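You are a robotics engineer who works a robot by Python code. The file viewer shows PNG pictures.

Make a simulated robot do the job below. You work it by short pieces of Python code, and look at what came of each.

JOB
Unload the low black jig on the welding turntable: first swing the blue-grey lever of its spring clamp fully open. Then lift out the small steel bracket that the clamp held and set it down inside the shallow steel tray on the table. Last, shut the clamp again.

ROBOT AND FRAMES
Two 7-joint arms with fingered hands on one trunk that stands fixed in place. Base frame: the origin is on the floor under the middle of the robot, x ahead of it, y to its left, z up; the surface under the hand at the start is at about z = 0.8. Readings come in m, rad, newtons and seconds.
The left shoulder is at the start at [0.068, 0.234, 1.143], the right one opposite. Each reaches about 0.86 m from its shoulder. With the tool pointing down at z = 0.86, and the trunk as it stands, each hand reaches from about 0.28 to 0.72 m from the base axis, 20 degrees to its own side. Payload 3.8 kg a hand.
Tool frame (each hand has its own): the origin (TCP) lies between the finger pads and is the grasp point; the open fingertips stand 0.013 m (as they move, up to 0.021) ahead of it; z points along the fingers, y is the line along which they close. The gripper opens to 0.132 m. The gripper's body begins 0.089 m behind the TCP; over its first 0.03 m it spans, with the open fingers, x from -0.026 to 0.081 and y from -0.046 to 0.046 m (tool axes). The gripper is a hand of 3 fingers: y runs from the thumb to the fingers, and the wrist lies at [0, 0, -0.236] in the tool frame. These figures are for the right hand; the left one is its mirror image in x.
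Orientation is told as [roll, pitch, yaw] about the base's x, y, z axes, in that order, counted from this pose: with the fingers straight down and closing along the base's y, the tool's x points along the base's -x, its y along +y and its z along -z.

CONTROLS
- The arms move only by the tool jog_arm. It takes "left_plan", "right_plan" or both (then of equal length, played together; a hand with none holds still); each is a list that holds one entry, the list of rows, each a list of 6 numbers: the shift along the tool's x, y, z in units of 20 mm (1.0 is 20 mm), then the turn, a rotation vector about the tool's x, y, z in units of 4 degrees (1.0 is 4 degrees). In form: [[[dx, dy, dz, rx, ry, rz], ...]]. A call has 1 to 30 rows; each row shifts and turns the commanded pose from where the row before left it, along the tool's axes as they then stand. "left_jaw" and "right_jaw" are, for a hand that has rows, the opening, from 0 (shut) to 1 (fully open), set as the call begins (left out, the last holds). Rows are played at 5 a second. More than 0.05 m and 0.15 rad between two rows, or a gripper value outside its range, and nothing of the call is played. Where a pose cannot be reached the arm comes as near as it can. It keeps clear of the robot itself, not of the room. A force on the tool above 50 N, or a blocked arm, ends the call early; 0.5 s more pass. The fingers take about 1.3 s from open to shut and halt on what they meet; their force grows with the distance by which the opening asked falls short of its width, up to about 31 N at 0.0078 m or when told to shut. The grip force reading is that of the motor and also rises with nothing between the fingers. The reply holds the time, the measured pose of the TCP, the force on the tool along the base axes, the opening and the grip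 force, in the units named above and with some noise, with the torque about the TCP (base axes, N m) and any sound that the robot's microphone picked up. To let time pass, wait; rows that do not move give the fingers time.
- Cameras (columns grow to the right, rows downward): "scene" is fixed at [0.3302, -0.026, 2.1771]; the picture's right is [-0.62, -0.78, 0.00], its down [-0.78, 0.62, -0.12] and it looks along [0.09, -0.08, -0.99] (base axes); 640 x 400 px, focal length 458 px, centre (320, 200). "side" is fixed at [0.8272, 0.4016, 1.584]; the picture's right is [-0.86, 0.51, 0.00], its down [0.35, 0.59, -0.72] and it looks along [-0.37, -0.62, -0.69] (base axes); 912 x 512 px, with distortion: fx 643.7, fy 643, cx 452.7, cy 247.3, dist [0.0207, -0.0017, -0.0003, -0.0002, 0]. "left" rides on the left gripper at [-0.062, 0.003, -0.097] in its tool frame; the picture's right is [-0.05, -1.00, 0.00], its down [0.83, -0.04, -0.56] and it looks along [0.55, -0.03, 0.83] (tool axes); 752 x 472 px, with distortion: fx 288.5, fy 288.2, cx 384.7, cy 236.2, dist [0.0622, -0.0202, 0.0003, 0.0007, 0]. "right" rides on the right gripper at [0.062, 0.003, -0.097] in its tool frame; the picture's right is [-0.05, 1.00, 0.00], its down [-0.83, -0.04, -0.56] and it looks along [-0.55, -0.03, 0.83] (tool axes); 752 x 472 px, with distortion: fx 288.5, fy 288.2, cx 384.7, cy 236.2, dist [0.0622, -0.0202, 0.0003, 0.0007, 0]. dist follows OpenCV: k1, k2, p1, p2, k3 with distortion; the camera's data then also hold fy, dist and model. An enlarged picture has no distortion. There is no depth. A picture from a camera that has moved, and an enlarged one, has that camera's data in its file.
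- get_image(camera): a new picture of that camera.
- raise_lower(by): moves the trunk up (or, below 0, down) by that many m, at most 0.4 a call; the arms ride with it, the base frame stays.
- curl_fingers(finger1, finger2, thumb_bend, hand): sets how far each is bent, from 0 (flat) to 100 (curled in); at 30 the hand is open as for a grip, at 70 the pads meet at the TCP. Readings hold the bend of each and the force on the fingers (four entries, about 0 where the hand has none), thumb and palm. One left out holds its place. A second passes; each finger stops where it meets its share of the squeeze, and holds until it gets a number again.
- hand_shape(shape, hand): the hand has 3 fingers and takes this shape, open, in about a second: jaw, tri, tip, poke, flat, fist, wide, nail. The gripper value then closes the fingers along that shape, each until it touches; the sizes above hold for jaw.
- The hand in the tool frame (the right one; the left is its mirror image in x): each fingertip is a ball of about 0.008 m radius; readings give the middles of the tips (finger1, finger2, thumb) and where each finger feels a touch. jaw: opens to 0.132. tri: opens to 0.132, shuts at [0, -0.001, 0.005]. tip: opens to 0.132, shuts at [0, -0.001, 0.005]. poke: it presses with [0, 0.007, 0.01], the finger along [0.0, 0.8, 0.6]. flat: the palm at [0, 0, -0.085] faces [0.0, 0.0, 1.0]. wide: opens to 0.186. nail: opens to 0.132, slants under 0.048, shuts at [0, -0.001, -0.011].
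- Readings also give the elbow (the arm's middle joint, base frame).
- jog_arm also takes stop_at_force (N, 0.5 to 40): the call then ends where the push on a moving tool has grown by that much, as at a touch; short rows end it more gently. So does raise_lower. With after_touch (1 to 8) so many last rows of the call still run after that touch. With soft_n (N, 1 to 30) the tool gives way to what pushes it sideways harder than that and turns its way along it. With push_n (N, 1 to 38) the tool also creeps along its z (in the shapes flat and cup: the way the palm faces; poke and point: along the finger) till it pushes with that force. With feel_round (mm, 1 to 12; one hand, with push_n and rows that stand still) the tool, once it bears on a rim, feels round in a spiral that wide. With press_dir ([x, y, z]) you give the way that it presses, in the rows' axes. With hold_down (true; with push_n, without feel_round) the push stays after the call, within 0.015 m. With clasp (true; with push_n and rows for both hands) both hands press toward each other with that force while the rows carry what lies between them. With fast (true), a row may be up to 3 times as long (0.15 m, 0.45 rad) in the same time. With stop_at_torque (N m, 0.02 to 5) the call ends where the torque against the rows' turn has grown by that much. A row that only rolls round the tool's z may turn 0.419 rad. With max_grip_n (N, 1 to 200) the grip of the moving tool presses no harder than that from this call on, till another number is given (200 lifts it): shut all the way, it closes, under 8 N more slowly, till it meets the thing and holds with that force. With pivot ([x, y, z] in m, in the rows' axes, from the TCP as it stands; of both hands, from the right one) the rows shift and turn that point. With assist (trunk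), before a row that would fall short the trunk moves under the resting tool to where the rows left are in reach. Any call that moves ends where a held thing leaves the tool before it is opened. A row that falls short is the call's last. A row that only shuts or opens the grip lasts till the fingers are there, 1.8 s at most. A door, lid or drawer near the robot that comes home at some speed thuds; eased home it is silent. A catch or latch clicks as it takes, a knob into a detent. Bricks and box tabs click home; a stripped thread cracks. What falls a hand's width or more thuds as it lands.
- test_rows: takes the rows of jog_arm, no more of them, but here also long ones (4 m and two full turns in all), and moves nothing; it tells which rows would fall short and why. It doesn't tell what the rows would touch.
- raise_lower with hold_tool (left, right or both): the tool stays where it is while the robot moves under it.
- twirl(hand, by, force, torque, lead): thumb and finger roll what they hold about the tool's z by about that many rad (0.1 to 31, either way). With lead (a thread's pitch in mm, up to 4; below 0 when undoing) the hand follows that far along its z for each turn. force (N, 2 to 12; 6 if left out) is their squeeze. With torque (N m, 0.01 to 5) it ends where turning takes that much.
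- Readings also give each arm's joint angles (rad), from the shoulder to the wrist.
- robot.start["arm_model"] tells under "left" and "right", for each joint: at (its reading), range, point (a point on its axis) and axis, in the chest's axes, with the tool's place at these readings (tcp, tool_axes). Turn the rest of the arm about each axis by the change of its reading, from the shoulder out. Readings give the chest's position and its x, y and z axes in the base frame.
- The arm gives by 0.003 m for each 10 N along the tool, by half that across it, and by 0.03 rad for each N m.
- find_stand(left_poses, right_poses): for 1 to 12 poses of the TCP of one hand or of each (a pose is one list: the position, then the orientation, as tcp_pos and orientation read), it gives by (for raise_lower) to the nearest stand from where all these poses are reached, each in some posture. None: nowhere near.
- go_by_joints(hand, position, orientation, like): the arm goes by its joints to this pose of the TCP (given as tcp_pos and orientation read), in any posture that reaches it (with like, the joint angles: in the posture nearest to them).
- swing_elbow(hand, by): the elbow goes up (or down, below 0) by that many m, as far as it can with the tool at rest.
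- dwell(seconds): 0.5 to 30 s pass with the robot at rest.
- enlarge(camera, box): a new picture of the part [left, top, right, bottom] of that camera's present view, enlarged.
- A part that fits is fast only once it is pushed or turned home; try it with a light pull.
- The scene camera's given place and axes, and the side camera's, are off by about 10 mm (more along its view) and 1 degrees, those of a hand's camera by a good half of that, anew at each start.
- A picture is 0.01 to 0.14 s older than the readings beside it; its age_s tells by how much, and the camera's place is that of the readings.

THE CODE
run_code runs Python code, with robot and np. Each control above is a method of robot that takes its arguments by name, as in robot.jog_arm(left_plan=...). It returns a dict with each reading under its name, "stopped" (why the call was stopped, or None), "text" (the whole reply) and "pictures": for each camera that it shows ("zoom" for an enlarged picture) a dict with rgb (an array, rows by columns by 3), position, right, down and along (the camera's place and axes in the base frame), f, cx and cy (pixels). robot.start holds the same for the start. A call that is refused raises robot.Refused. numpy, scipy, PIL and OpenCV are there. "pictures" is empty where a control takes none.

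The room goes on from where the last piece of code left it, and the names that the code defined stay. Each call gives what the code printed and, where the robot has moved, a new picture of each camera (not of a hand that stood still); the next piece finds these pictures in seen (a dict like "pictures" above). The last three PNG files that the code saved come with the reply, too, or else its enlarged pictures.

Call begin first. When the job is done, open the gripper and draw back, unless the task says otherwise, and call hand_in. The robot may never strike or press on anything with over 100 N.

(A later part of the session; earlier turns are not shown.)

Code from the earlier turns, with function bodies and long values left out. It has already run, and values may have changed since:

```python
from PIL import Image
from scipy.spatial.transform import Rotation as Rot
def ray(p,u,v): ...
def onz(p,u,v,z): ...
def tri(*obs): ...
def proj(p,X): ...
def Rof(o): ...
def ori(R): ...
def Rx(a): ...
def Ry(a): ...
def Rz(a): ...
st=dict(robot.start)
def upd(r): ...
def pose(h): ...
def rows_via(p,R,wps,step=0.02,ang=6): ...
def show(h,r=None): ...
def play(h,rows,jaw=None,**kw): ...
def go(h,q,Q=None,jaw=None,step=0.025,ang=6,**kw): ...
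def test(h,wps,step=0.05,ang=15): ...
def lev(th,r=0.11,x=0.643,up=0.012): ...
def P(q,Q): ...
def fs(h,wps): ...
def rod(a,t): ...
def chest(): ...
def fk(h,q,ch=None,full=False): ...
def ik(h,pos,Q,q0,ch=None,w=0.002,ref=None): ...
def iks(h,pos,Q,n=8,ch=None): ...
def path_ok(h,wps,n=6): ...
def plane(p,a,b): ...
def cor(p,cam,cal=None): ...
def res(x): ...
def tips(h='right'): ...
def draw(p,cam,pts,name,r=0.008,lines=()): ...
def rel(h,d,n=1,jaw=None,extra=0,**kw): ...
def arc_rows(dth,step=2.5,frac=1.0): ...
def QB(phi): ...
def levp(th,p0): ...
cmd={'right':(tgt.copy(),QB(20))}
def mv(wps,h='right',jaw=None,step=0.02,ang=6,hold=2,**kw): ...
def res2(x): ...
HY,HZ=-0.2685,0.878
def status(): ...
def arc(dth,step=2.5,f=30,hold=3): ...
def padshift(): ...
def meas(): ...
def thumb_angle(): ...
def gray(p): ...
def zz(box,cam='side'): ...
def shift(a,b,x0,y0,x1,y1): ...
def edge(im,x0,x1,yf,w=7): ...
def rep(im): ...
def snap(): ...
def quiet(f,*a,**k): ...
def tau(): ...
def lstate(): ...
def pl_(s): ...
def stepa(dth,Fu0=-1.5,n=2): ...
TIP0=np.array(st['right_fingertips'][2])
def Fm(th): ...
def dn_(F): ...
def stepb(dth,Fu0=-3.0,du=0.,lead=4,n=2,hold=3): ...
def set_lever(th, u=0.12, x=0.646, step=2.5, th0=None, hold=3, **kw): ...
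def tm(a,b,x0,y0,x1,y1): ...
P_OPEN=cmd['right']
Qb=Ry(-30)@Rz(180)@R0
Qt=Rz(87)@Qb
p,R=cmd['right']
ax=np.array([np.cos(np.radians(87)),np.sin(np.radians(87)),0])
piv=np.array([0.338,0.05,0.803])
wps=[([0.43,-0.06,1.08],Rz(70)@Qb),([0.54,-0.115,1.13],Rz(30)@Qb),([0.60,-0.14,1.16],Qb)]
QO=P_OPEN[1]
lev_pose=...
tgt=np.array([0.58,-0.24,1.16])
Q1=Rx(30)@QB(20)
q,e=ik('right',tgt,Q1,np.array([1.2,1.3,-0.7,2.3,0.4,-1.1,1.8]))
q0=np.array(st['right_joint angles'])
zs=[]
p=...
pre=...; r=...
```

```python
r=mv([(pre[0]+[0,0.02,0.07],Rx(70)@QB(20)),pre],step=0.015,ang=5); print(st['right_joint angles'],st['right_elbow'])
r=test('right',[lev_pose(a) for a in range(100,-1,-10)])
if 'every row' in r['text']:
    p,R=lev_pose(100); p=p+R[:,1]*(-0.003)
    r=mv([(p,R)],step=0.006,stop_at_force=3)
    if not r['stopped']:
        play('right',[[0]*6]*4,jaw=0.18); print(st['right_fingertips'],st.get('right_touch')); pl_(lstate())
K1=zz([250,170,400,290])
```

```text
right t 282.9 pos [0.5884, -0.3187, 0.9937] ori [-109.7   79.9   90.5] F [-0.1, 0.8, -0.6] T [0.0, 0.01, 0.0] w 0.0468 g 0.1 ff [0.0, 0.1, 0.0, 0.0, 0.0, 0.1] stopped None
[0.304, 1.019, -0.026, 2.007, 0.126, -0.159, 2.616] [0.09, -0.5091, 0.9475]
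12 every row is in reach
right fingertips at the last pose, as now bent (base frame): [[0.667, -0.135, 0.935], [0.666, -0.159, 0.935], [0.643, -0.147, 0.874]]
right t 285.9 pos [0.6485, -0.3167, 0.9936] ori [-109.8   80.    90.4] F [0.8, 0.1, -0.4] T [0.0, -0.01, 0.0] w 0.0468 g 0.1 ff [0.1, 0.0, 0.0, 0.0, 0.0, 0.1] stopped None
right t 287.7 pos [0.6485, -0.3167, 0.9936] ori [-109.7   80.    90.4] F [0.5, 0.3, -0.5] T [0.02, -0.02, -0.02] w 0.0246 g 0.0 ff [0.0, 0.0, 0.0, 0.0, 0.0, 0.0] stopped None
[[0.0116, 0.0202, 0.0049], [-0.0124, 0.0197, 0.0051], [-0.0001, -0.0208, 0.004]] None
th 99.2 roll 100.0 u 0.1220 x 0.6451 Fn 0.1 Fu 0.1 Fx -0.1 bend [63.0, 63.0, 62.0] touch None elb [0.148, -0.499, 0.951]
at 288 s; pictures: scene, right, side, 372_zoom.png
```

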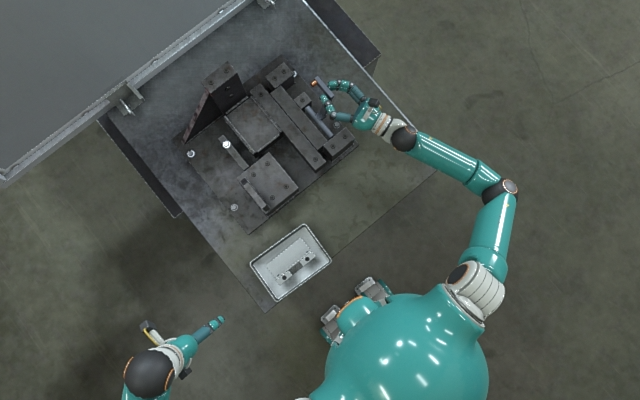

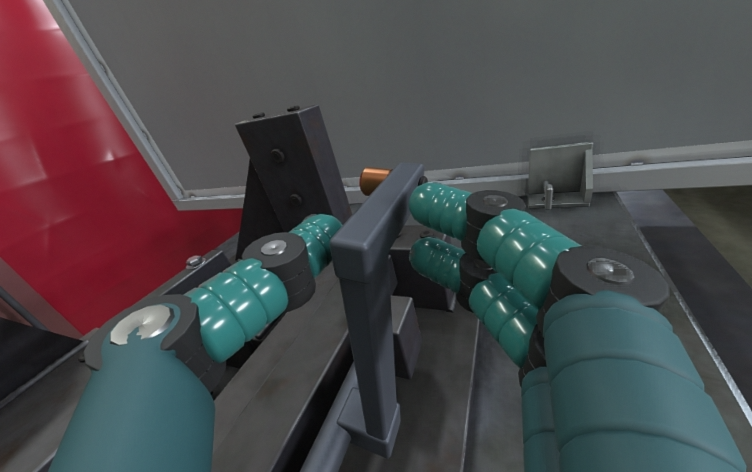

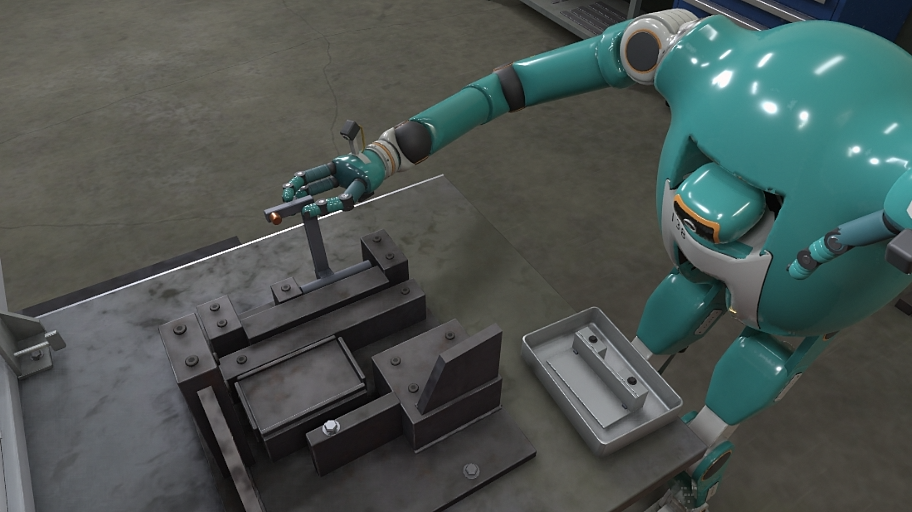

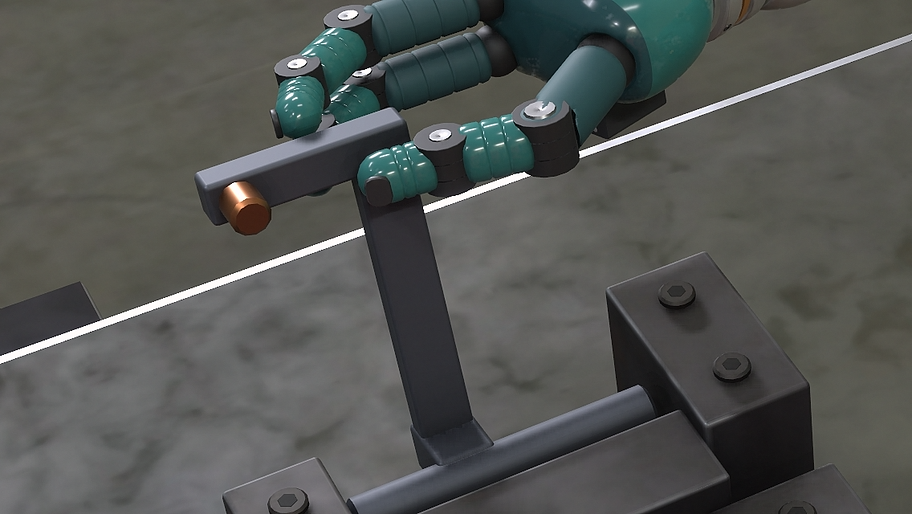

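```python
for th in (93,85,75,65,55,48,42,37,32,28):
    r,s=set_lever(th,u=0.120,stop_at_force=12)
    if r['stopped'] or 'reach' in r['text'] or s['Fn']>6: break
K1=zz([270,220,420,345])
```

```text
th 94.3 roll 93.1 u 0.1201 x 0.6440 Fn -3.3 Fu -0.1 Fx -0.1 bend [61.0, 63.0, 62.0] touch [[0.0086, 0.017, 0.008], None, None] elb [0.1528, -0.505, 0.9645] 
th 86.4 roll 85.1 u 0.1220 x 0.6464 Fn -3.5 Fu -2.2 Fx -0.6 bend [63.0, 63.0, 62.0] touch [[0.0077, 0.0145, 0.0069], None, None] elb [0.1642, -0.5102, 0.9827] 
th 76.9 roll 74.8 u 0.1207 x 0.6458 Fn -3.2 Fu -2.6 Fx -1.1 bend [63.0, 63.0, 62.0] touch [[0.0073, 0.0147, 0.0067], None, None] elb [0.1788, -0.514, 1.0004] 
th 67.0 roll 65.0 u 0.1213 x 0.6461 Fn -3.4 Fu -2.9 Fx -0.1 bend [63.0, 63.0, 62.0] touch [[0.0078, 0.0146, 0.0065], None, None] elb [0.1964, -0.5131, 1.0173] 
th 57.4 roll 54.9 u 0.1213 x 0.6462 Fn -3.1 Fu -1.9 Fx 0.0 bend [63.0, 63.0, 62.0] touch [[0.0069, 0.0158, 0.0071], None, None] elb [0.2159, -0.5077, 1.0233] 
th 49.7 roll 47.8 u 0.1216 x 0.6463 Fn -3.1 Fu -2.0 Fx -0.3 bend [63.0, 63.0, 62.0] touch [[0.0066, 0.0164, 0.0067], None, None] elb [0.2352, -0.4988, 1.0325] 
th 44.3 roll 42.1 u 0.1218 x 0.6460 Fn -3.2 Fu -3.3 Fx -0.5 bend [63.0, 63.0, 62.0] touch [[0.0079, 0.0158, 0.0063], None, None] elb [0.2393, -0.4904, 1.0288] 
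th 38.5 roll 36.9 u 0.1216 x 0.6457 Fn -2.9 Fu -2.5 Fx -0.1 bend [63.0, 63.0, 62.0] touch [[0.0065, 0.0163, 0.0071], [-0.0076, 0.0146, 0.0076], None] elb [0.2519, -0.4834, 1.0319] 
th 26.4 roll 32.0 u 0.1216 x 0.6437 Fn 7.2 Fu -1.2 Fx -0.2 bend [63.0, 63.0, 61.0] touch [None, None, [0.0013, -0.0243, -0.0039]] elb [0.2631, -0.472, 1.0332]
at 302 s; pictures: scene, right, side, 383_zoom.png
```

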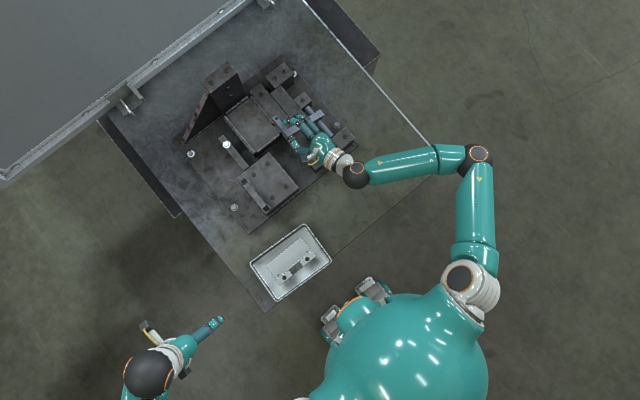

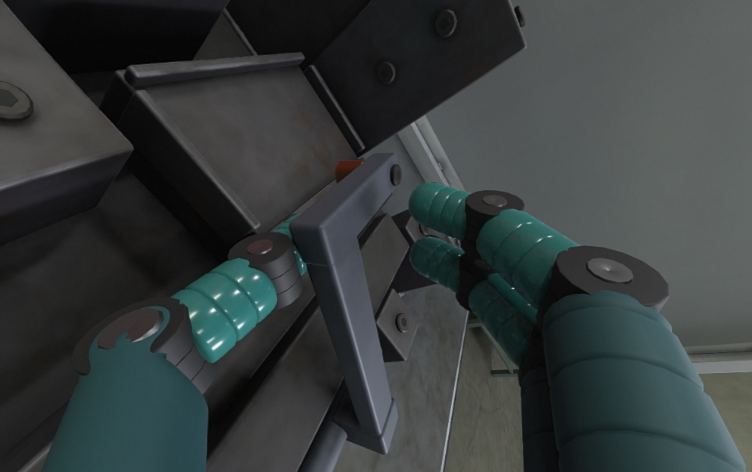

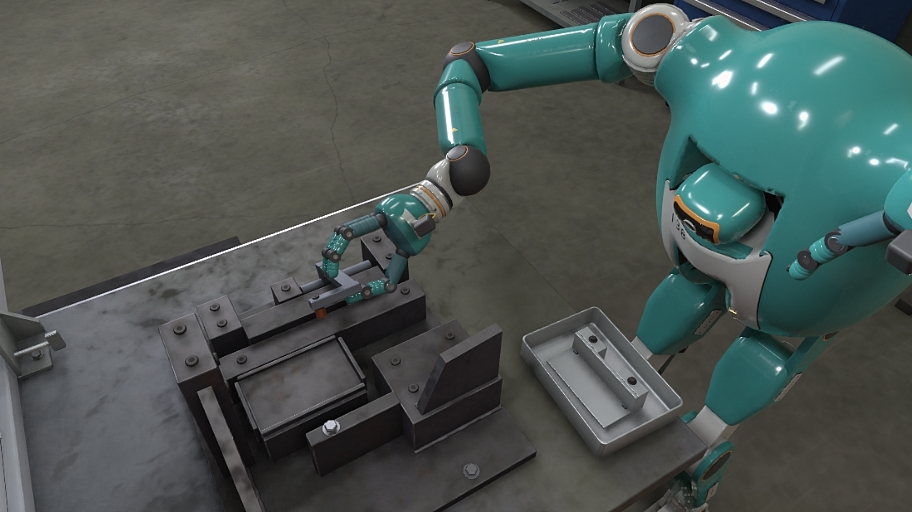

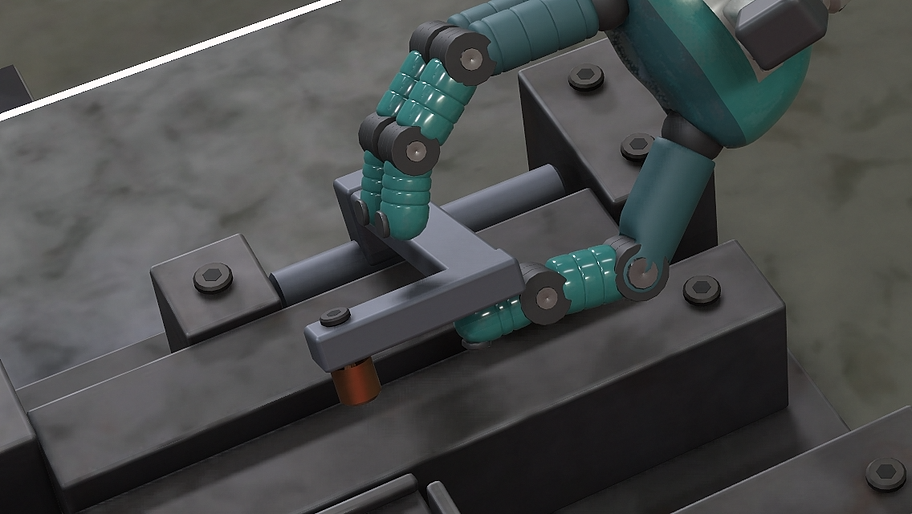

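```python
FT=[(-10,41),(0,41),(3.7,41),(6.3,38),(9.5,33),(13.7,26),(21.6,14),(26.4,7.2),(35,1)]
for i in range(16):
    r,s=stepb(-2.0,Fu0=-2.0,lead=3)
    if r['stopped'] or s['Fn']>48 or s['u']>0.131 or s['th']<3: break
K1=zz([290,270,420,375])
```

```text
th 27.1 roll 27.8 u 0.1197 x 0.6448 Fn 14.4 Fu -2.9 Fx 0.9 bend [63.0, 63.0, 63.0] touch [None, None, [-0.0001, -0.016, 0.0006]] elb [0.2685, -0.4721, 1.0334] 
th 27.1 roll 27.8 u 0.1204 x 0.6450 Fn 13.1 Fu -1.6 Fx 1.2 bend [63.0, 63.0, 63.0] touch [None, None, [0.0003, -0.0133, 0.0009]] elb [0.272, -0.4708, 1.0303] 
th 26.9 roll 27.9 u 0.1204 x 0.6442 Fn 10.4 Fu -1.1 Fx 0.7 bend [63.0, 63.0, 63.0] touch [None, None, [-0.0004, -0.0132, 0.001]] elb [0.272, -0.4708, 1.0303] 
th 25.0 roll 27.9 u 0.1199 x 0.6449 Fn 10.0 Fu -1.6 Fx 0.8 bend [63.0, 63.0, 63.0] touch [None, None, [-0.0004, -0.0161, 0.0012]] elb [0.2721, -0.4666, 1.0294] 
th 17.7 roll 26.2 u 0.1204 x 0.6445 Fn 18.5 Fu -5.1 Fx -0.1 bend [63.0, 63.0, 60.0] touch [None, None, [0.0015, -0.0254, -0.0024]] elb [0.2695, -0.4629, 1.0269] 
th 18.3 roll 19.1 u 0.1204 x 0.6431 Fn 25.2 Fu -2.6 Fx 0.3 bend [63.0, 63.0, 63.0] touch [None, None, [0.0002, -0.0158, 0.0006]] elb [0.283, -0.4551, 1.0351] 
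th 17.6 roll 19.1 u 0.1191 x 0.6426 Fn 24.2 Fu -2.3 Fx 1.3 bend [63.0, 63.0, 63.0] touch [None, None, [-0.0002, -0.0149, 0.0012]] elb [0.2861, -0.4559, 1.0346] 
th 17.7 roll 18.7 u 0.1205 x 0.6459 Fn 22.2 Fu -1.0 Fx 0.1 bend [63.0, 63.0, 63.0] touch [None, None, [-0.0003, -0.0141, 0.0018]] elb [0.2861, -0.4539, 1.0328] 
th 8.5 roll 18.7 u 0.1217 x 0.6435 Fn 29.8 Fu -7.3 Fx -1.0 bend [63.0, 63.0, 61.0] touch [None, None, [0.0008, -0.026, -0.0027]] elb [0.2815, -0.4506, 1.0285] 
th 6.1 roll 9.6 u 0.1197 x 0.6446 Fn 37.8 Fu -6.1 Fx 0.1 bend [63.0, 63.0, 61.0] touch [None, None, [0.0006, -0.0245, -0.0024]] elb [0.2972, -0.4398, 1.0308] 
th 3.9 roll 7.1 u 0.1208 x 0.6437 Fn 42.5 Fu -6.2 Fx -0.2 bend [63.0, 63.0, 60.0] touch [None, None, [-0.0001, -0.0267, -0.0044]] elb [0.2999, -0.4365, 1.0285] 
th 1.8 roll 4.6 u 0.1215 x 0.6437 Fn 43.4 Fu -2.6 Fx 0.2 bend [63.0, 63.0, 60.0] touch [None, None, [0.0001, -0.0262, -0.0038]] elb [0.3027, -0.4288, 1.0245] 
    heard: click
at 317 s; pictures: scene, right, side, 397_zoom.png
```

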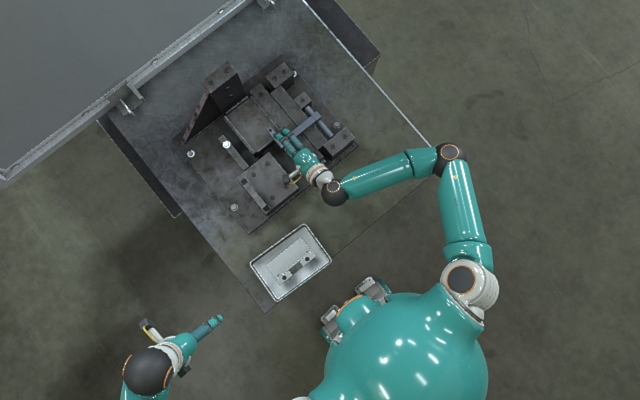

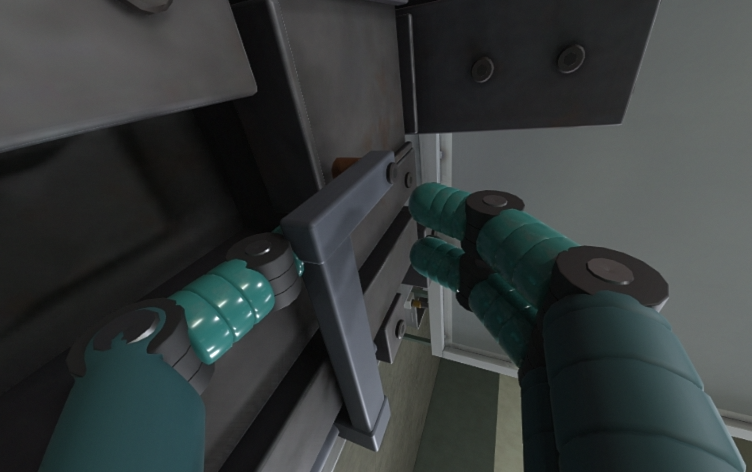

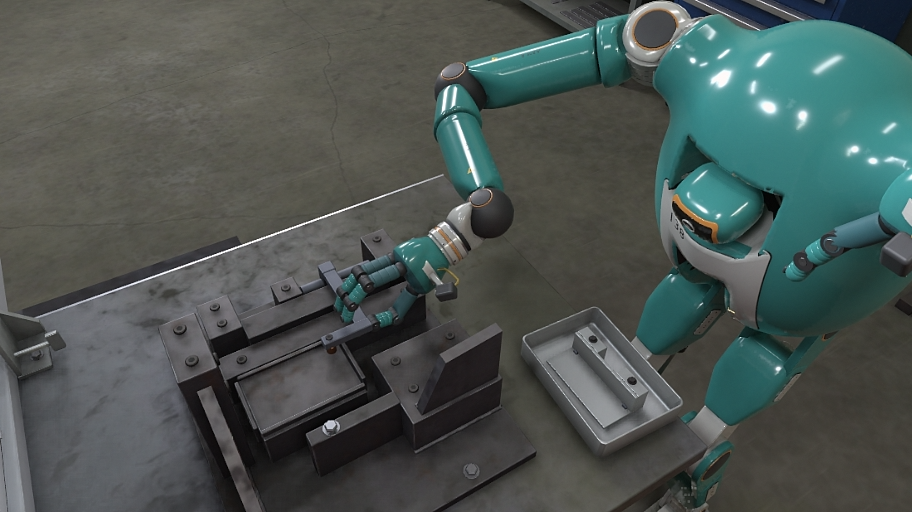

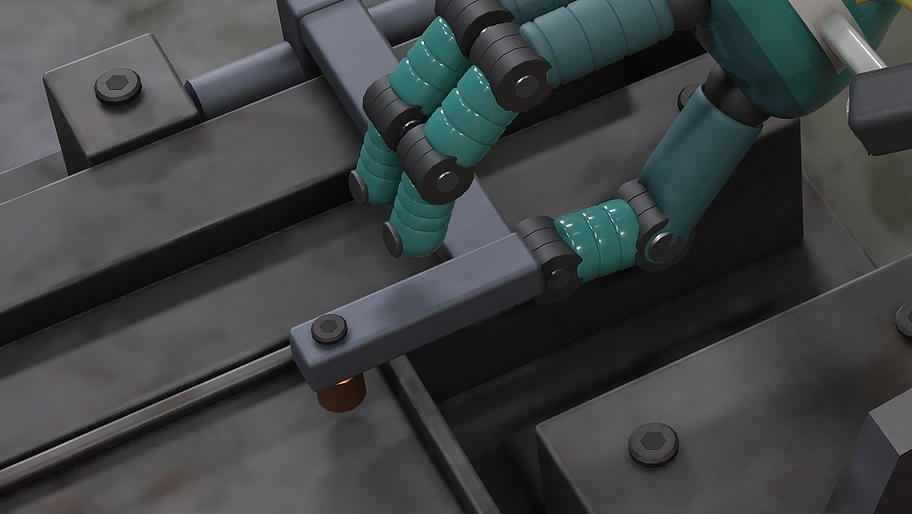

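```python
for i in range(20):
    s=lstate(); pl_(s)
    if s['Fn']<2.5 or st['stopped']: break
    d=np.array([np.clip((0-s['Fx'])*0.0003,-0.001,0.001),np.clip((0-s['Fu'])*0.0003,-0.001,0.001),-0.004 if s['Fn']>12 else -0.002])
    r=quiet(mv,[(cmd['right'][0]+d,None)],step=0.002,hold=2)
    for l in r['text'].split('\n'):
        if 'heard' in l: print(l)
play('right',[[0]*6]*4,jaw=0.3); print(np.round(tips(),4))
p=cmd['right'][0]
r=mv([([0.595,-0.146,p[2]],None)],step=0.006,stop_at_force=4)
if not r['stopped']: r=mv([([0.59,-0.146,0.99],None)],step=0.01,stop_at_force=5)
print(rep(snap())); Image.fromarray(zz([290,270,420,375])['rgb']).save('a.png')
```

```text
th 1.8 roll 4.6 u 0.1215 x 0.6437 Fn 43.4 Fu -2.6 Fx 0.2 bend [63.0, 63.0, 60.0] touch [None, None, [0.0001, -0.0262, -0.0038]] elb [0.3027, -0.4288, 1.0245] 
th -0.1 roll 4.6 u 0.1205 x 0.6432 Fn 42.9 Fu -3.6 Fx -0.0 bend [63.0, 63.0, 60.0] touch [None, None, [0.0001, -0.0266, -0.0036]] elb [0.3044, -0.4272, 1.023] 
th -0.7 roll 4.6 u 0.1215 x 0.6446 Fn 39.6 Fu -3.4 Fx 0.9 bend [63.0, 63.0, 60.0] touch [None, None, [0.0, -0.0257, -0.0043]] elb [0.3011, -0.4273, 1.024] 
th -1.3 roll 4.6 u 0.1202 x 0.6437 Fn 37.1 Fu -3.0 Fx 1.9 bend [63.0, 63.0, 60.0] touch [None, None, [0.0012, -0.0254, -0.0029]] elb [0.3054, -0.4287, 1.0262] 
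th -1.5 roll 4.5 u 0.1212 x 0.6437 Fn 35.4 Fu 0.1 Fx 2.9 bend [63.0, 63.0, 60.0] touch [None, None, [0.0006, -0.0237, -0.002]] elb [0.3068, -0.4237, 1.0256] 
th -1.4 roll 4.5 u 0.1223 x 0.6437 Fn 33.4 Fu 0.5 Fx 3.0 bend [63.0, 63.0, 60.0] touch [None, None, [0.0008, -0.0229, -0.0032]] elb [0.3064, -0.4259, 1.025] 
th -1.6 roll 4.5 u 0.1226 x 0.6435 Fn 30.7 Fu 1.1 Fx 2.5 bend [63.0, 63.0, 61.0] touch [None, None, [0.0016, -0.0217, 0.0004]] elb [0.3047, -0.4229, 1.0215] 
th -1.1 roll 4.8 u 0.1209 x 0.6449 Fn 28.6 Fu 1.1 Fx 2.8 bend [63.0, 63.0, 62.0] touch [None, None, [0.0006, -0.0194, 0.001]] elb [0.3035, -0.4283, 1.0199] 
th -1.1 roll 4.9 u 0.1204 x 0.6429 Fn 25.6 Fu -0.4 Fx 1.2 bend [63.0, 63.0, 63.0] touch [None, None, [0.0013, -0.0173, 0.0019]] elb [0.3007, -0.4294, 1.0171] 
th -1.1 roll 4.9 u 0.1213 x 0.6438 Fn 21.9 Fu 1.5 Fx 3.3 bend [63.0, 63.0, 64.0] touch [None, None, [0.0011, -0.0151, 0.0024]] elb [0.301, -0.4223, 1.0165] 
th -1.2 roll 5.0 u 0.1210 x 0.6438 Fn 17.2 Fu -0.5 Fx -0.1 bend [63.0, 63.0, 63.0] touch [None, None, [0.0015, -0.015, 0.002]] elb [0.3037, -0.4237, 1.0139] 
th -1.6 roll 5.0 u 0.1213 x 0.6450 Fn 9.9 Fu 0.5 Fx -0.8 bend [63.0, 63.0, 64.0] touch [None, None, [0.0017, -0.0132, 0.0011]] elb [0.3007, -0.4252, 1.0133] 
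th -2.1 roll 5.0 u 0.1218 x 0.6439 Fn 4.2 Fu 1.2 Fx -0.5 bend [63.0, 63.0, 63.0] touch [None, None, [0.0003, -0.0131, 0.0002]] elb [0.3007, -0.4252, 1.0133] 
th -3.4 roll 5.0 u 0.1215 x 0.6445 Fn 0.1 Fu -0.0 Fx 0.3 bend [63.0, 63.0, 63.0] touch None elb [0.299, -0.4285, 1.0131] 
right t 333.6 pos [0.6471, -0.1487, 0.8993] ori [ 70.1   5.  -90. ] F [-0.5, 0.3, -0.7] T [0.0, -0.02, 0.0] w 0.0402 g 0.1 ff [0.0, 0.1, 0.0, 0.0, 0.0, 0.0] stopped None
[[ 0.6605 -0.1387  0.9238]
 [ 0.6615 -0.163   0.9224]
 [ 0.6403 -0.1454  0.8713]]
right t 336.2 pos [0.5961, -0.1472, 0.8984] ori [ 70.1   5.  -90. ] F [0.5, 0.6, -0.2] T [-0.01, -0.01, 0.01] w 0.0402 g 0.0 ff [0.0, 0.0, 0.1, 0.0, 0.1, 0.0] stopped None
right t 340.5 pos [0.5913, -0.1461, 0.9914] ori [ 70.1   5.  -90. ] F [-0.4, 0.0, -0.4] T [0.02, 0.02, 0.0] w 0.0402 g 0.0 ff [0.1, 0.0, 0.1, 0.0, 0.0, 0.0] stopped None
Traceback (most recent call last):
  File "code60", line 13, in <module>
    print(rep(snap())); Image.fromarray(zz([290,270,420,375])['rgb']).save('a.png')
          ~~~^^^^^^^^
  File "code37", line 12, in rep
    return 'screw %s  plate edge %.2f  bolt %s'%(shift(zero,im,285,165,360,235)[0],edge(im,120,270,lambda x:410-x*122/279)-edge(zero,120,270,lambda x:410-x*122/279),shift(zero,im,320,395,425,490)[0])
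                                                 ~~~~~^^^^^^^^^^^^^^^^^^^^^^^^^
  File "code36", line 10, in shift
    cc,W=cv2.findTransformECC(a[y0:y1,x0:x1],b[y0:y1,x0:x1],W,cv2.MOTION_TRANSLATION,(3,100,1e-6),None,3)
         ~~~~~~~~~~~~~~~~~~~~^^^^^^^^^^^^^^^^^^^^^^^^^^^^^^^^^^^^^^^^^^^^^^^^^^^^^^^^^^^^^^^^^^^^^^^^^^^^
cv2.error: OpenCV(4.12.0) /io/opencv/modules/video/src/ecc.cpp:589: error: (-7:Iterations do not converge) The algorithm stopped before its convergence. The correlation is going to be minimized. Images may be uncorrelated or non-overlapped in function 'findTransformECC'
at 341 s; pictures: scene, right, left, side, 415_zoom.png, 416_zoom.png
```

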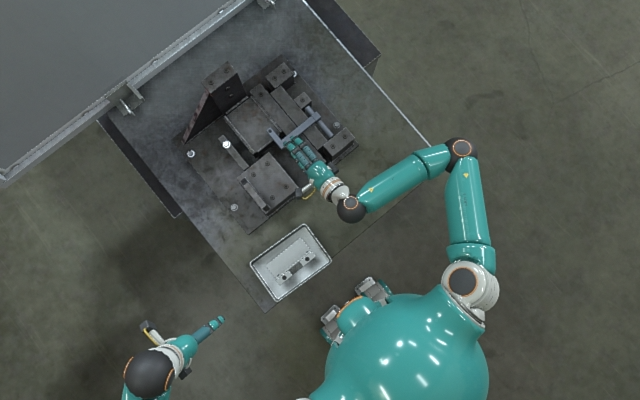

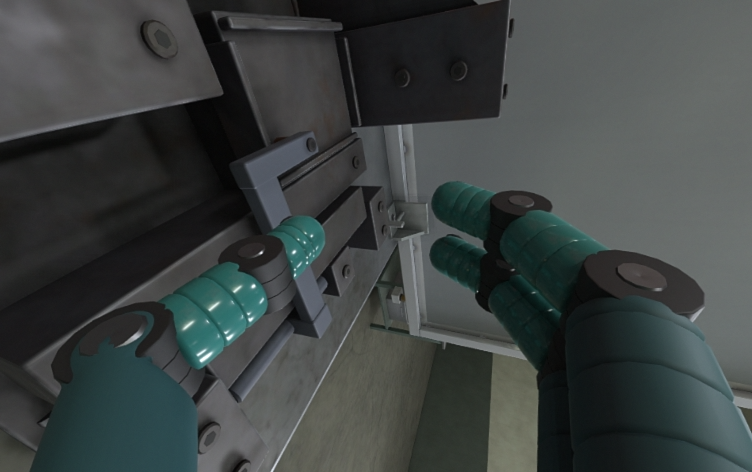

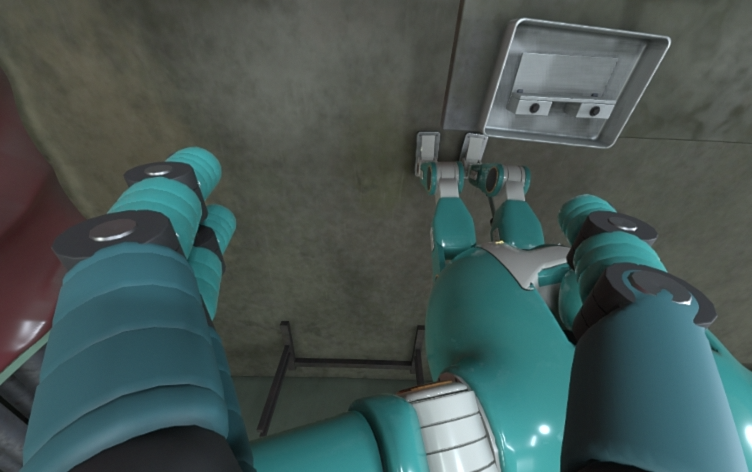

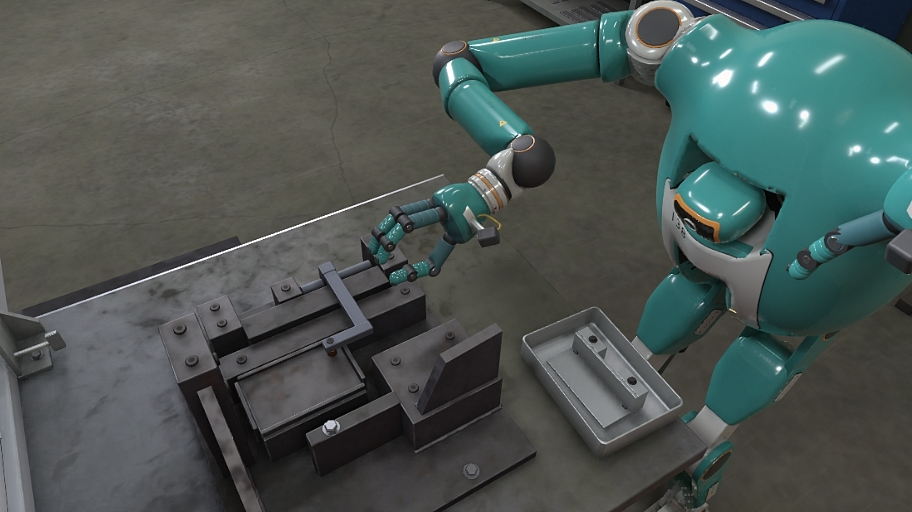

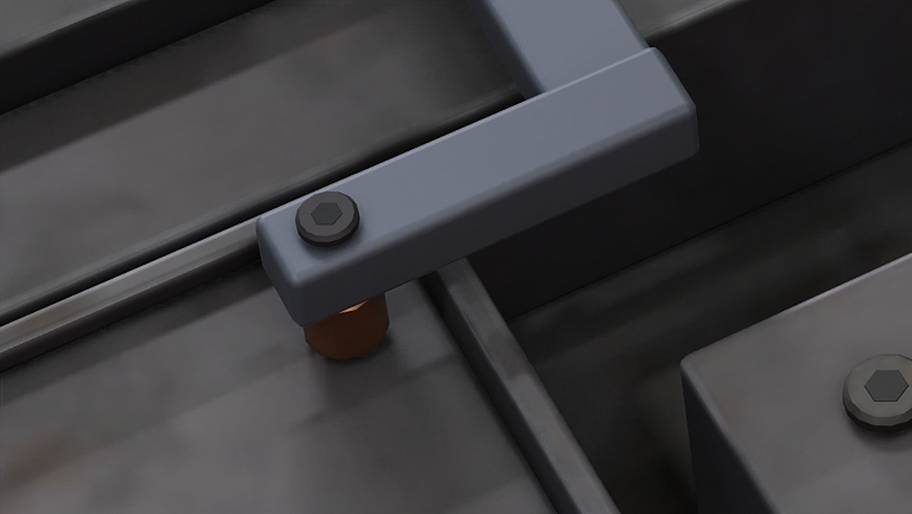

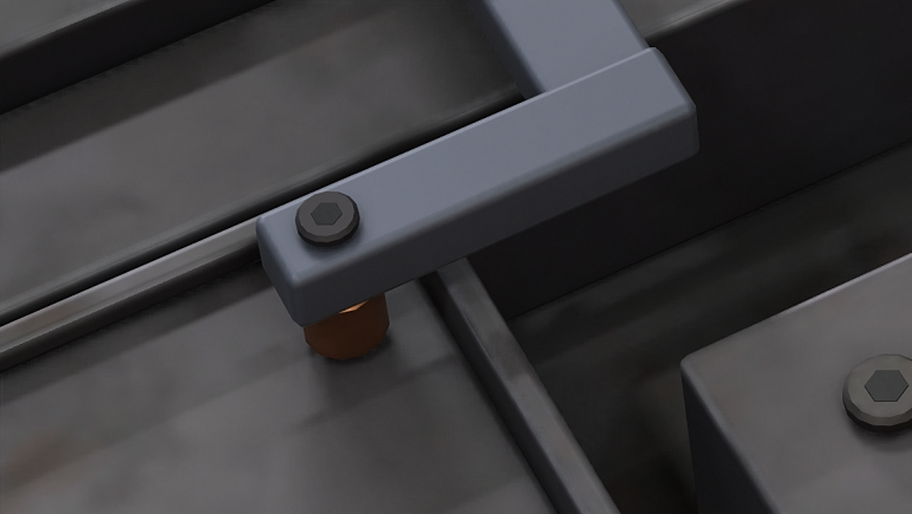

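```python
r=mv([([0.58,-0.18,1.08],Rx(10)@QB(20))],step=0.02)
r=mv([([0.55,-0.28,1.17],Rx(40)@QB(20))],step=0.025,jaw=1.0,hold=4)
upd(robot.dwell(seconds=2)); show('right'); show('left')
F1=zz([200,220,440,460]); F2=zz([505,295,700,465]); F3=zz([240,210,345,315],'scene')
```

```text
right t 342.1 pos [0.5802, -0.1827, 1.0815] ori [ 69.8  10.  -90.1] F [-0.3, -0.2, 0.2] T [0.04, 0.01, 0.01] w 0.0406 g 0.0 ff [0.0, 0.0, 0.1, 0.2, 0.1, 0.1] stopped None
right t 344.3 pos [0.5529, -0.2817, 1.1717] ori [ 69.8  40.1 -90. ] F [-0.1, 0.3, 1.0] T [0.01, 0.0, 0.02] w 0.1311 g 0.0 ff [0.0, 0.0, 0.1, 0.1, 0.1, 0.0] stopped None
right t 346.3 pos [0.5526, -0.2817, 1.1719] ori [ 69.9  40.1 -89.9] F [1.1, 0.0, -0.1] T [0.0, 0.05, 0.0] w 0.1311 g 0.1 ff [0.1, 0.1, 0.1, 0.0, 0.0, 0.0] stopped None
left t 346.3 pos [0.3599, 0.3, 1.1907] ori [-0.1 -0.1  0.1] F [-0.3, -0.4, 0.6] T [-0.05, -0.02, 0.04] w 0.1318 g 0.1 ff [0.0, 0.1, 0.1, 0.0, 0.1, 0.0] stopped None
at 346 s; pictures: scene, right, side, 421_zoom.png, 422_zoom.png, 423_zoom.png
```

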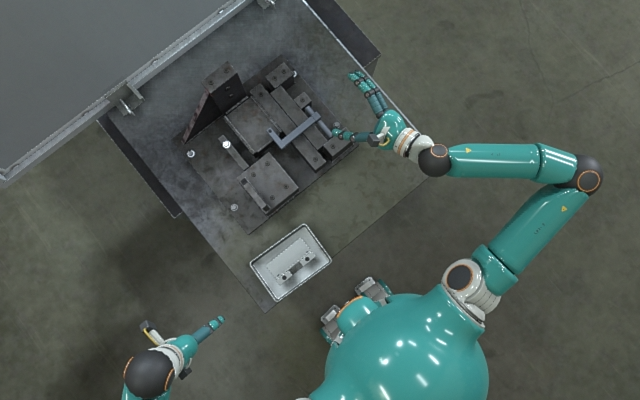

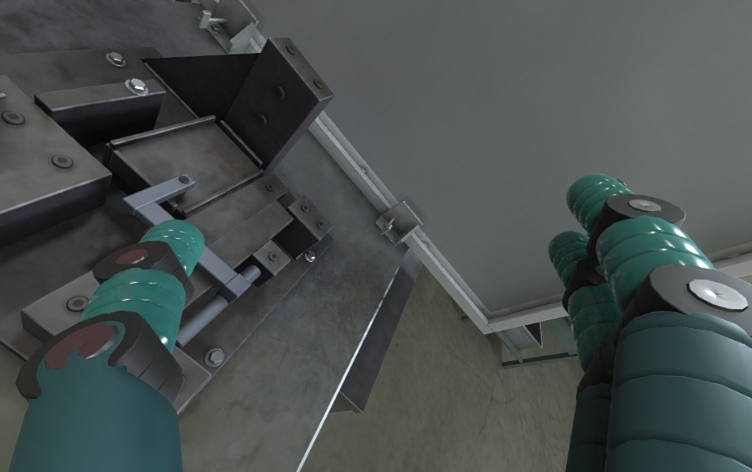

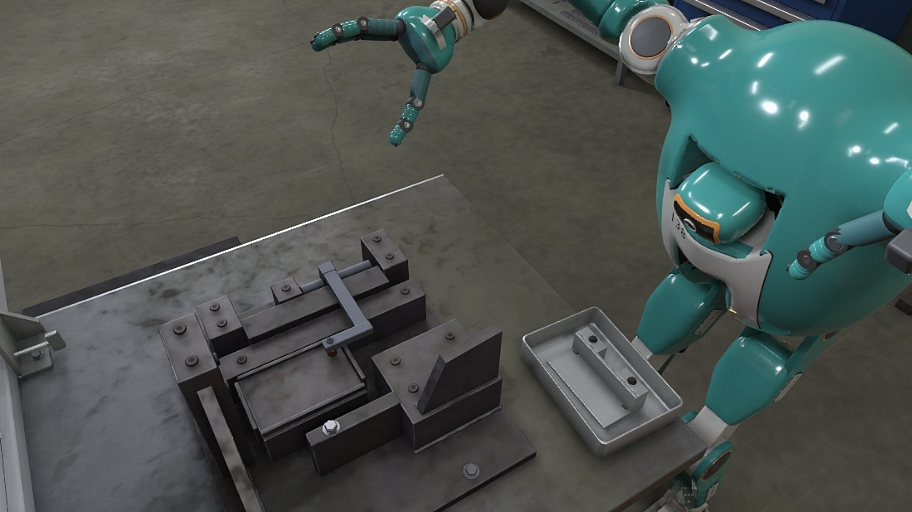

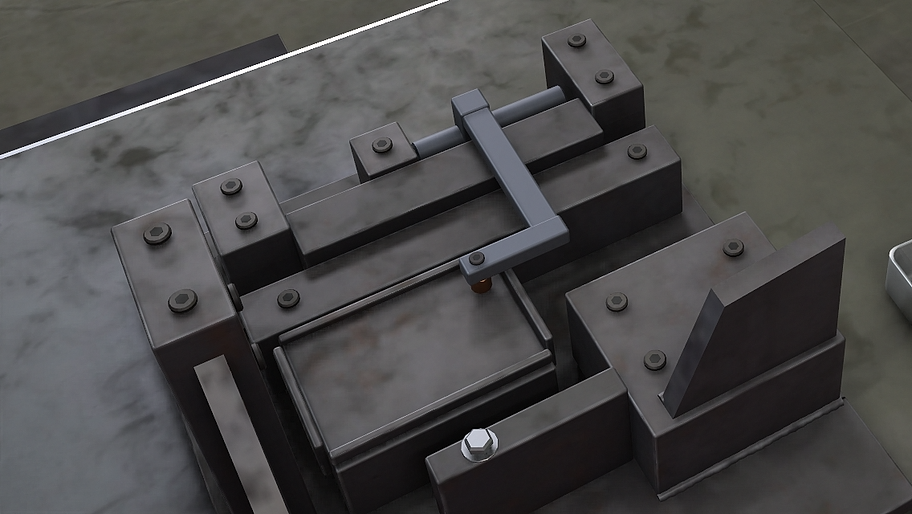

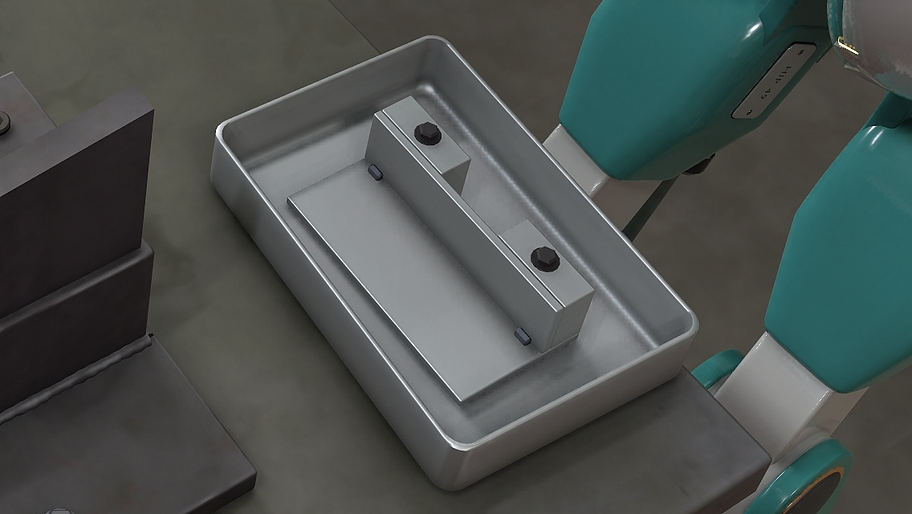

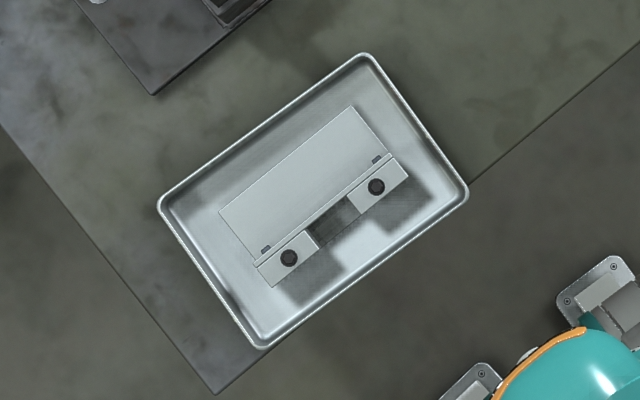

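Request:
hand_in()

```text
Handed in.
```

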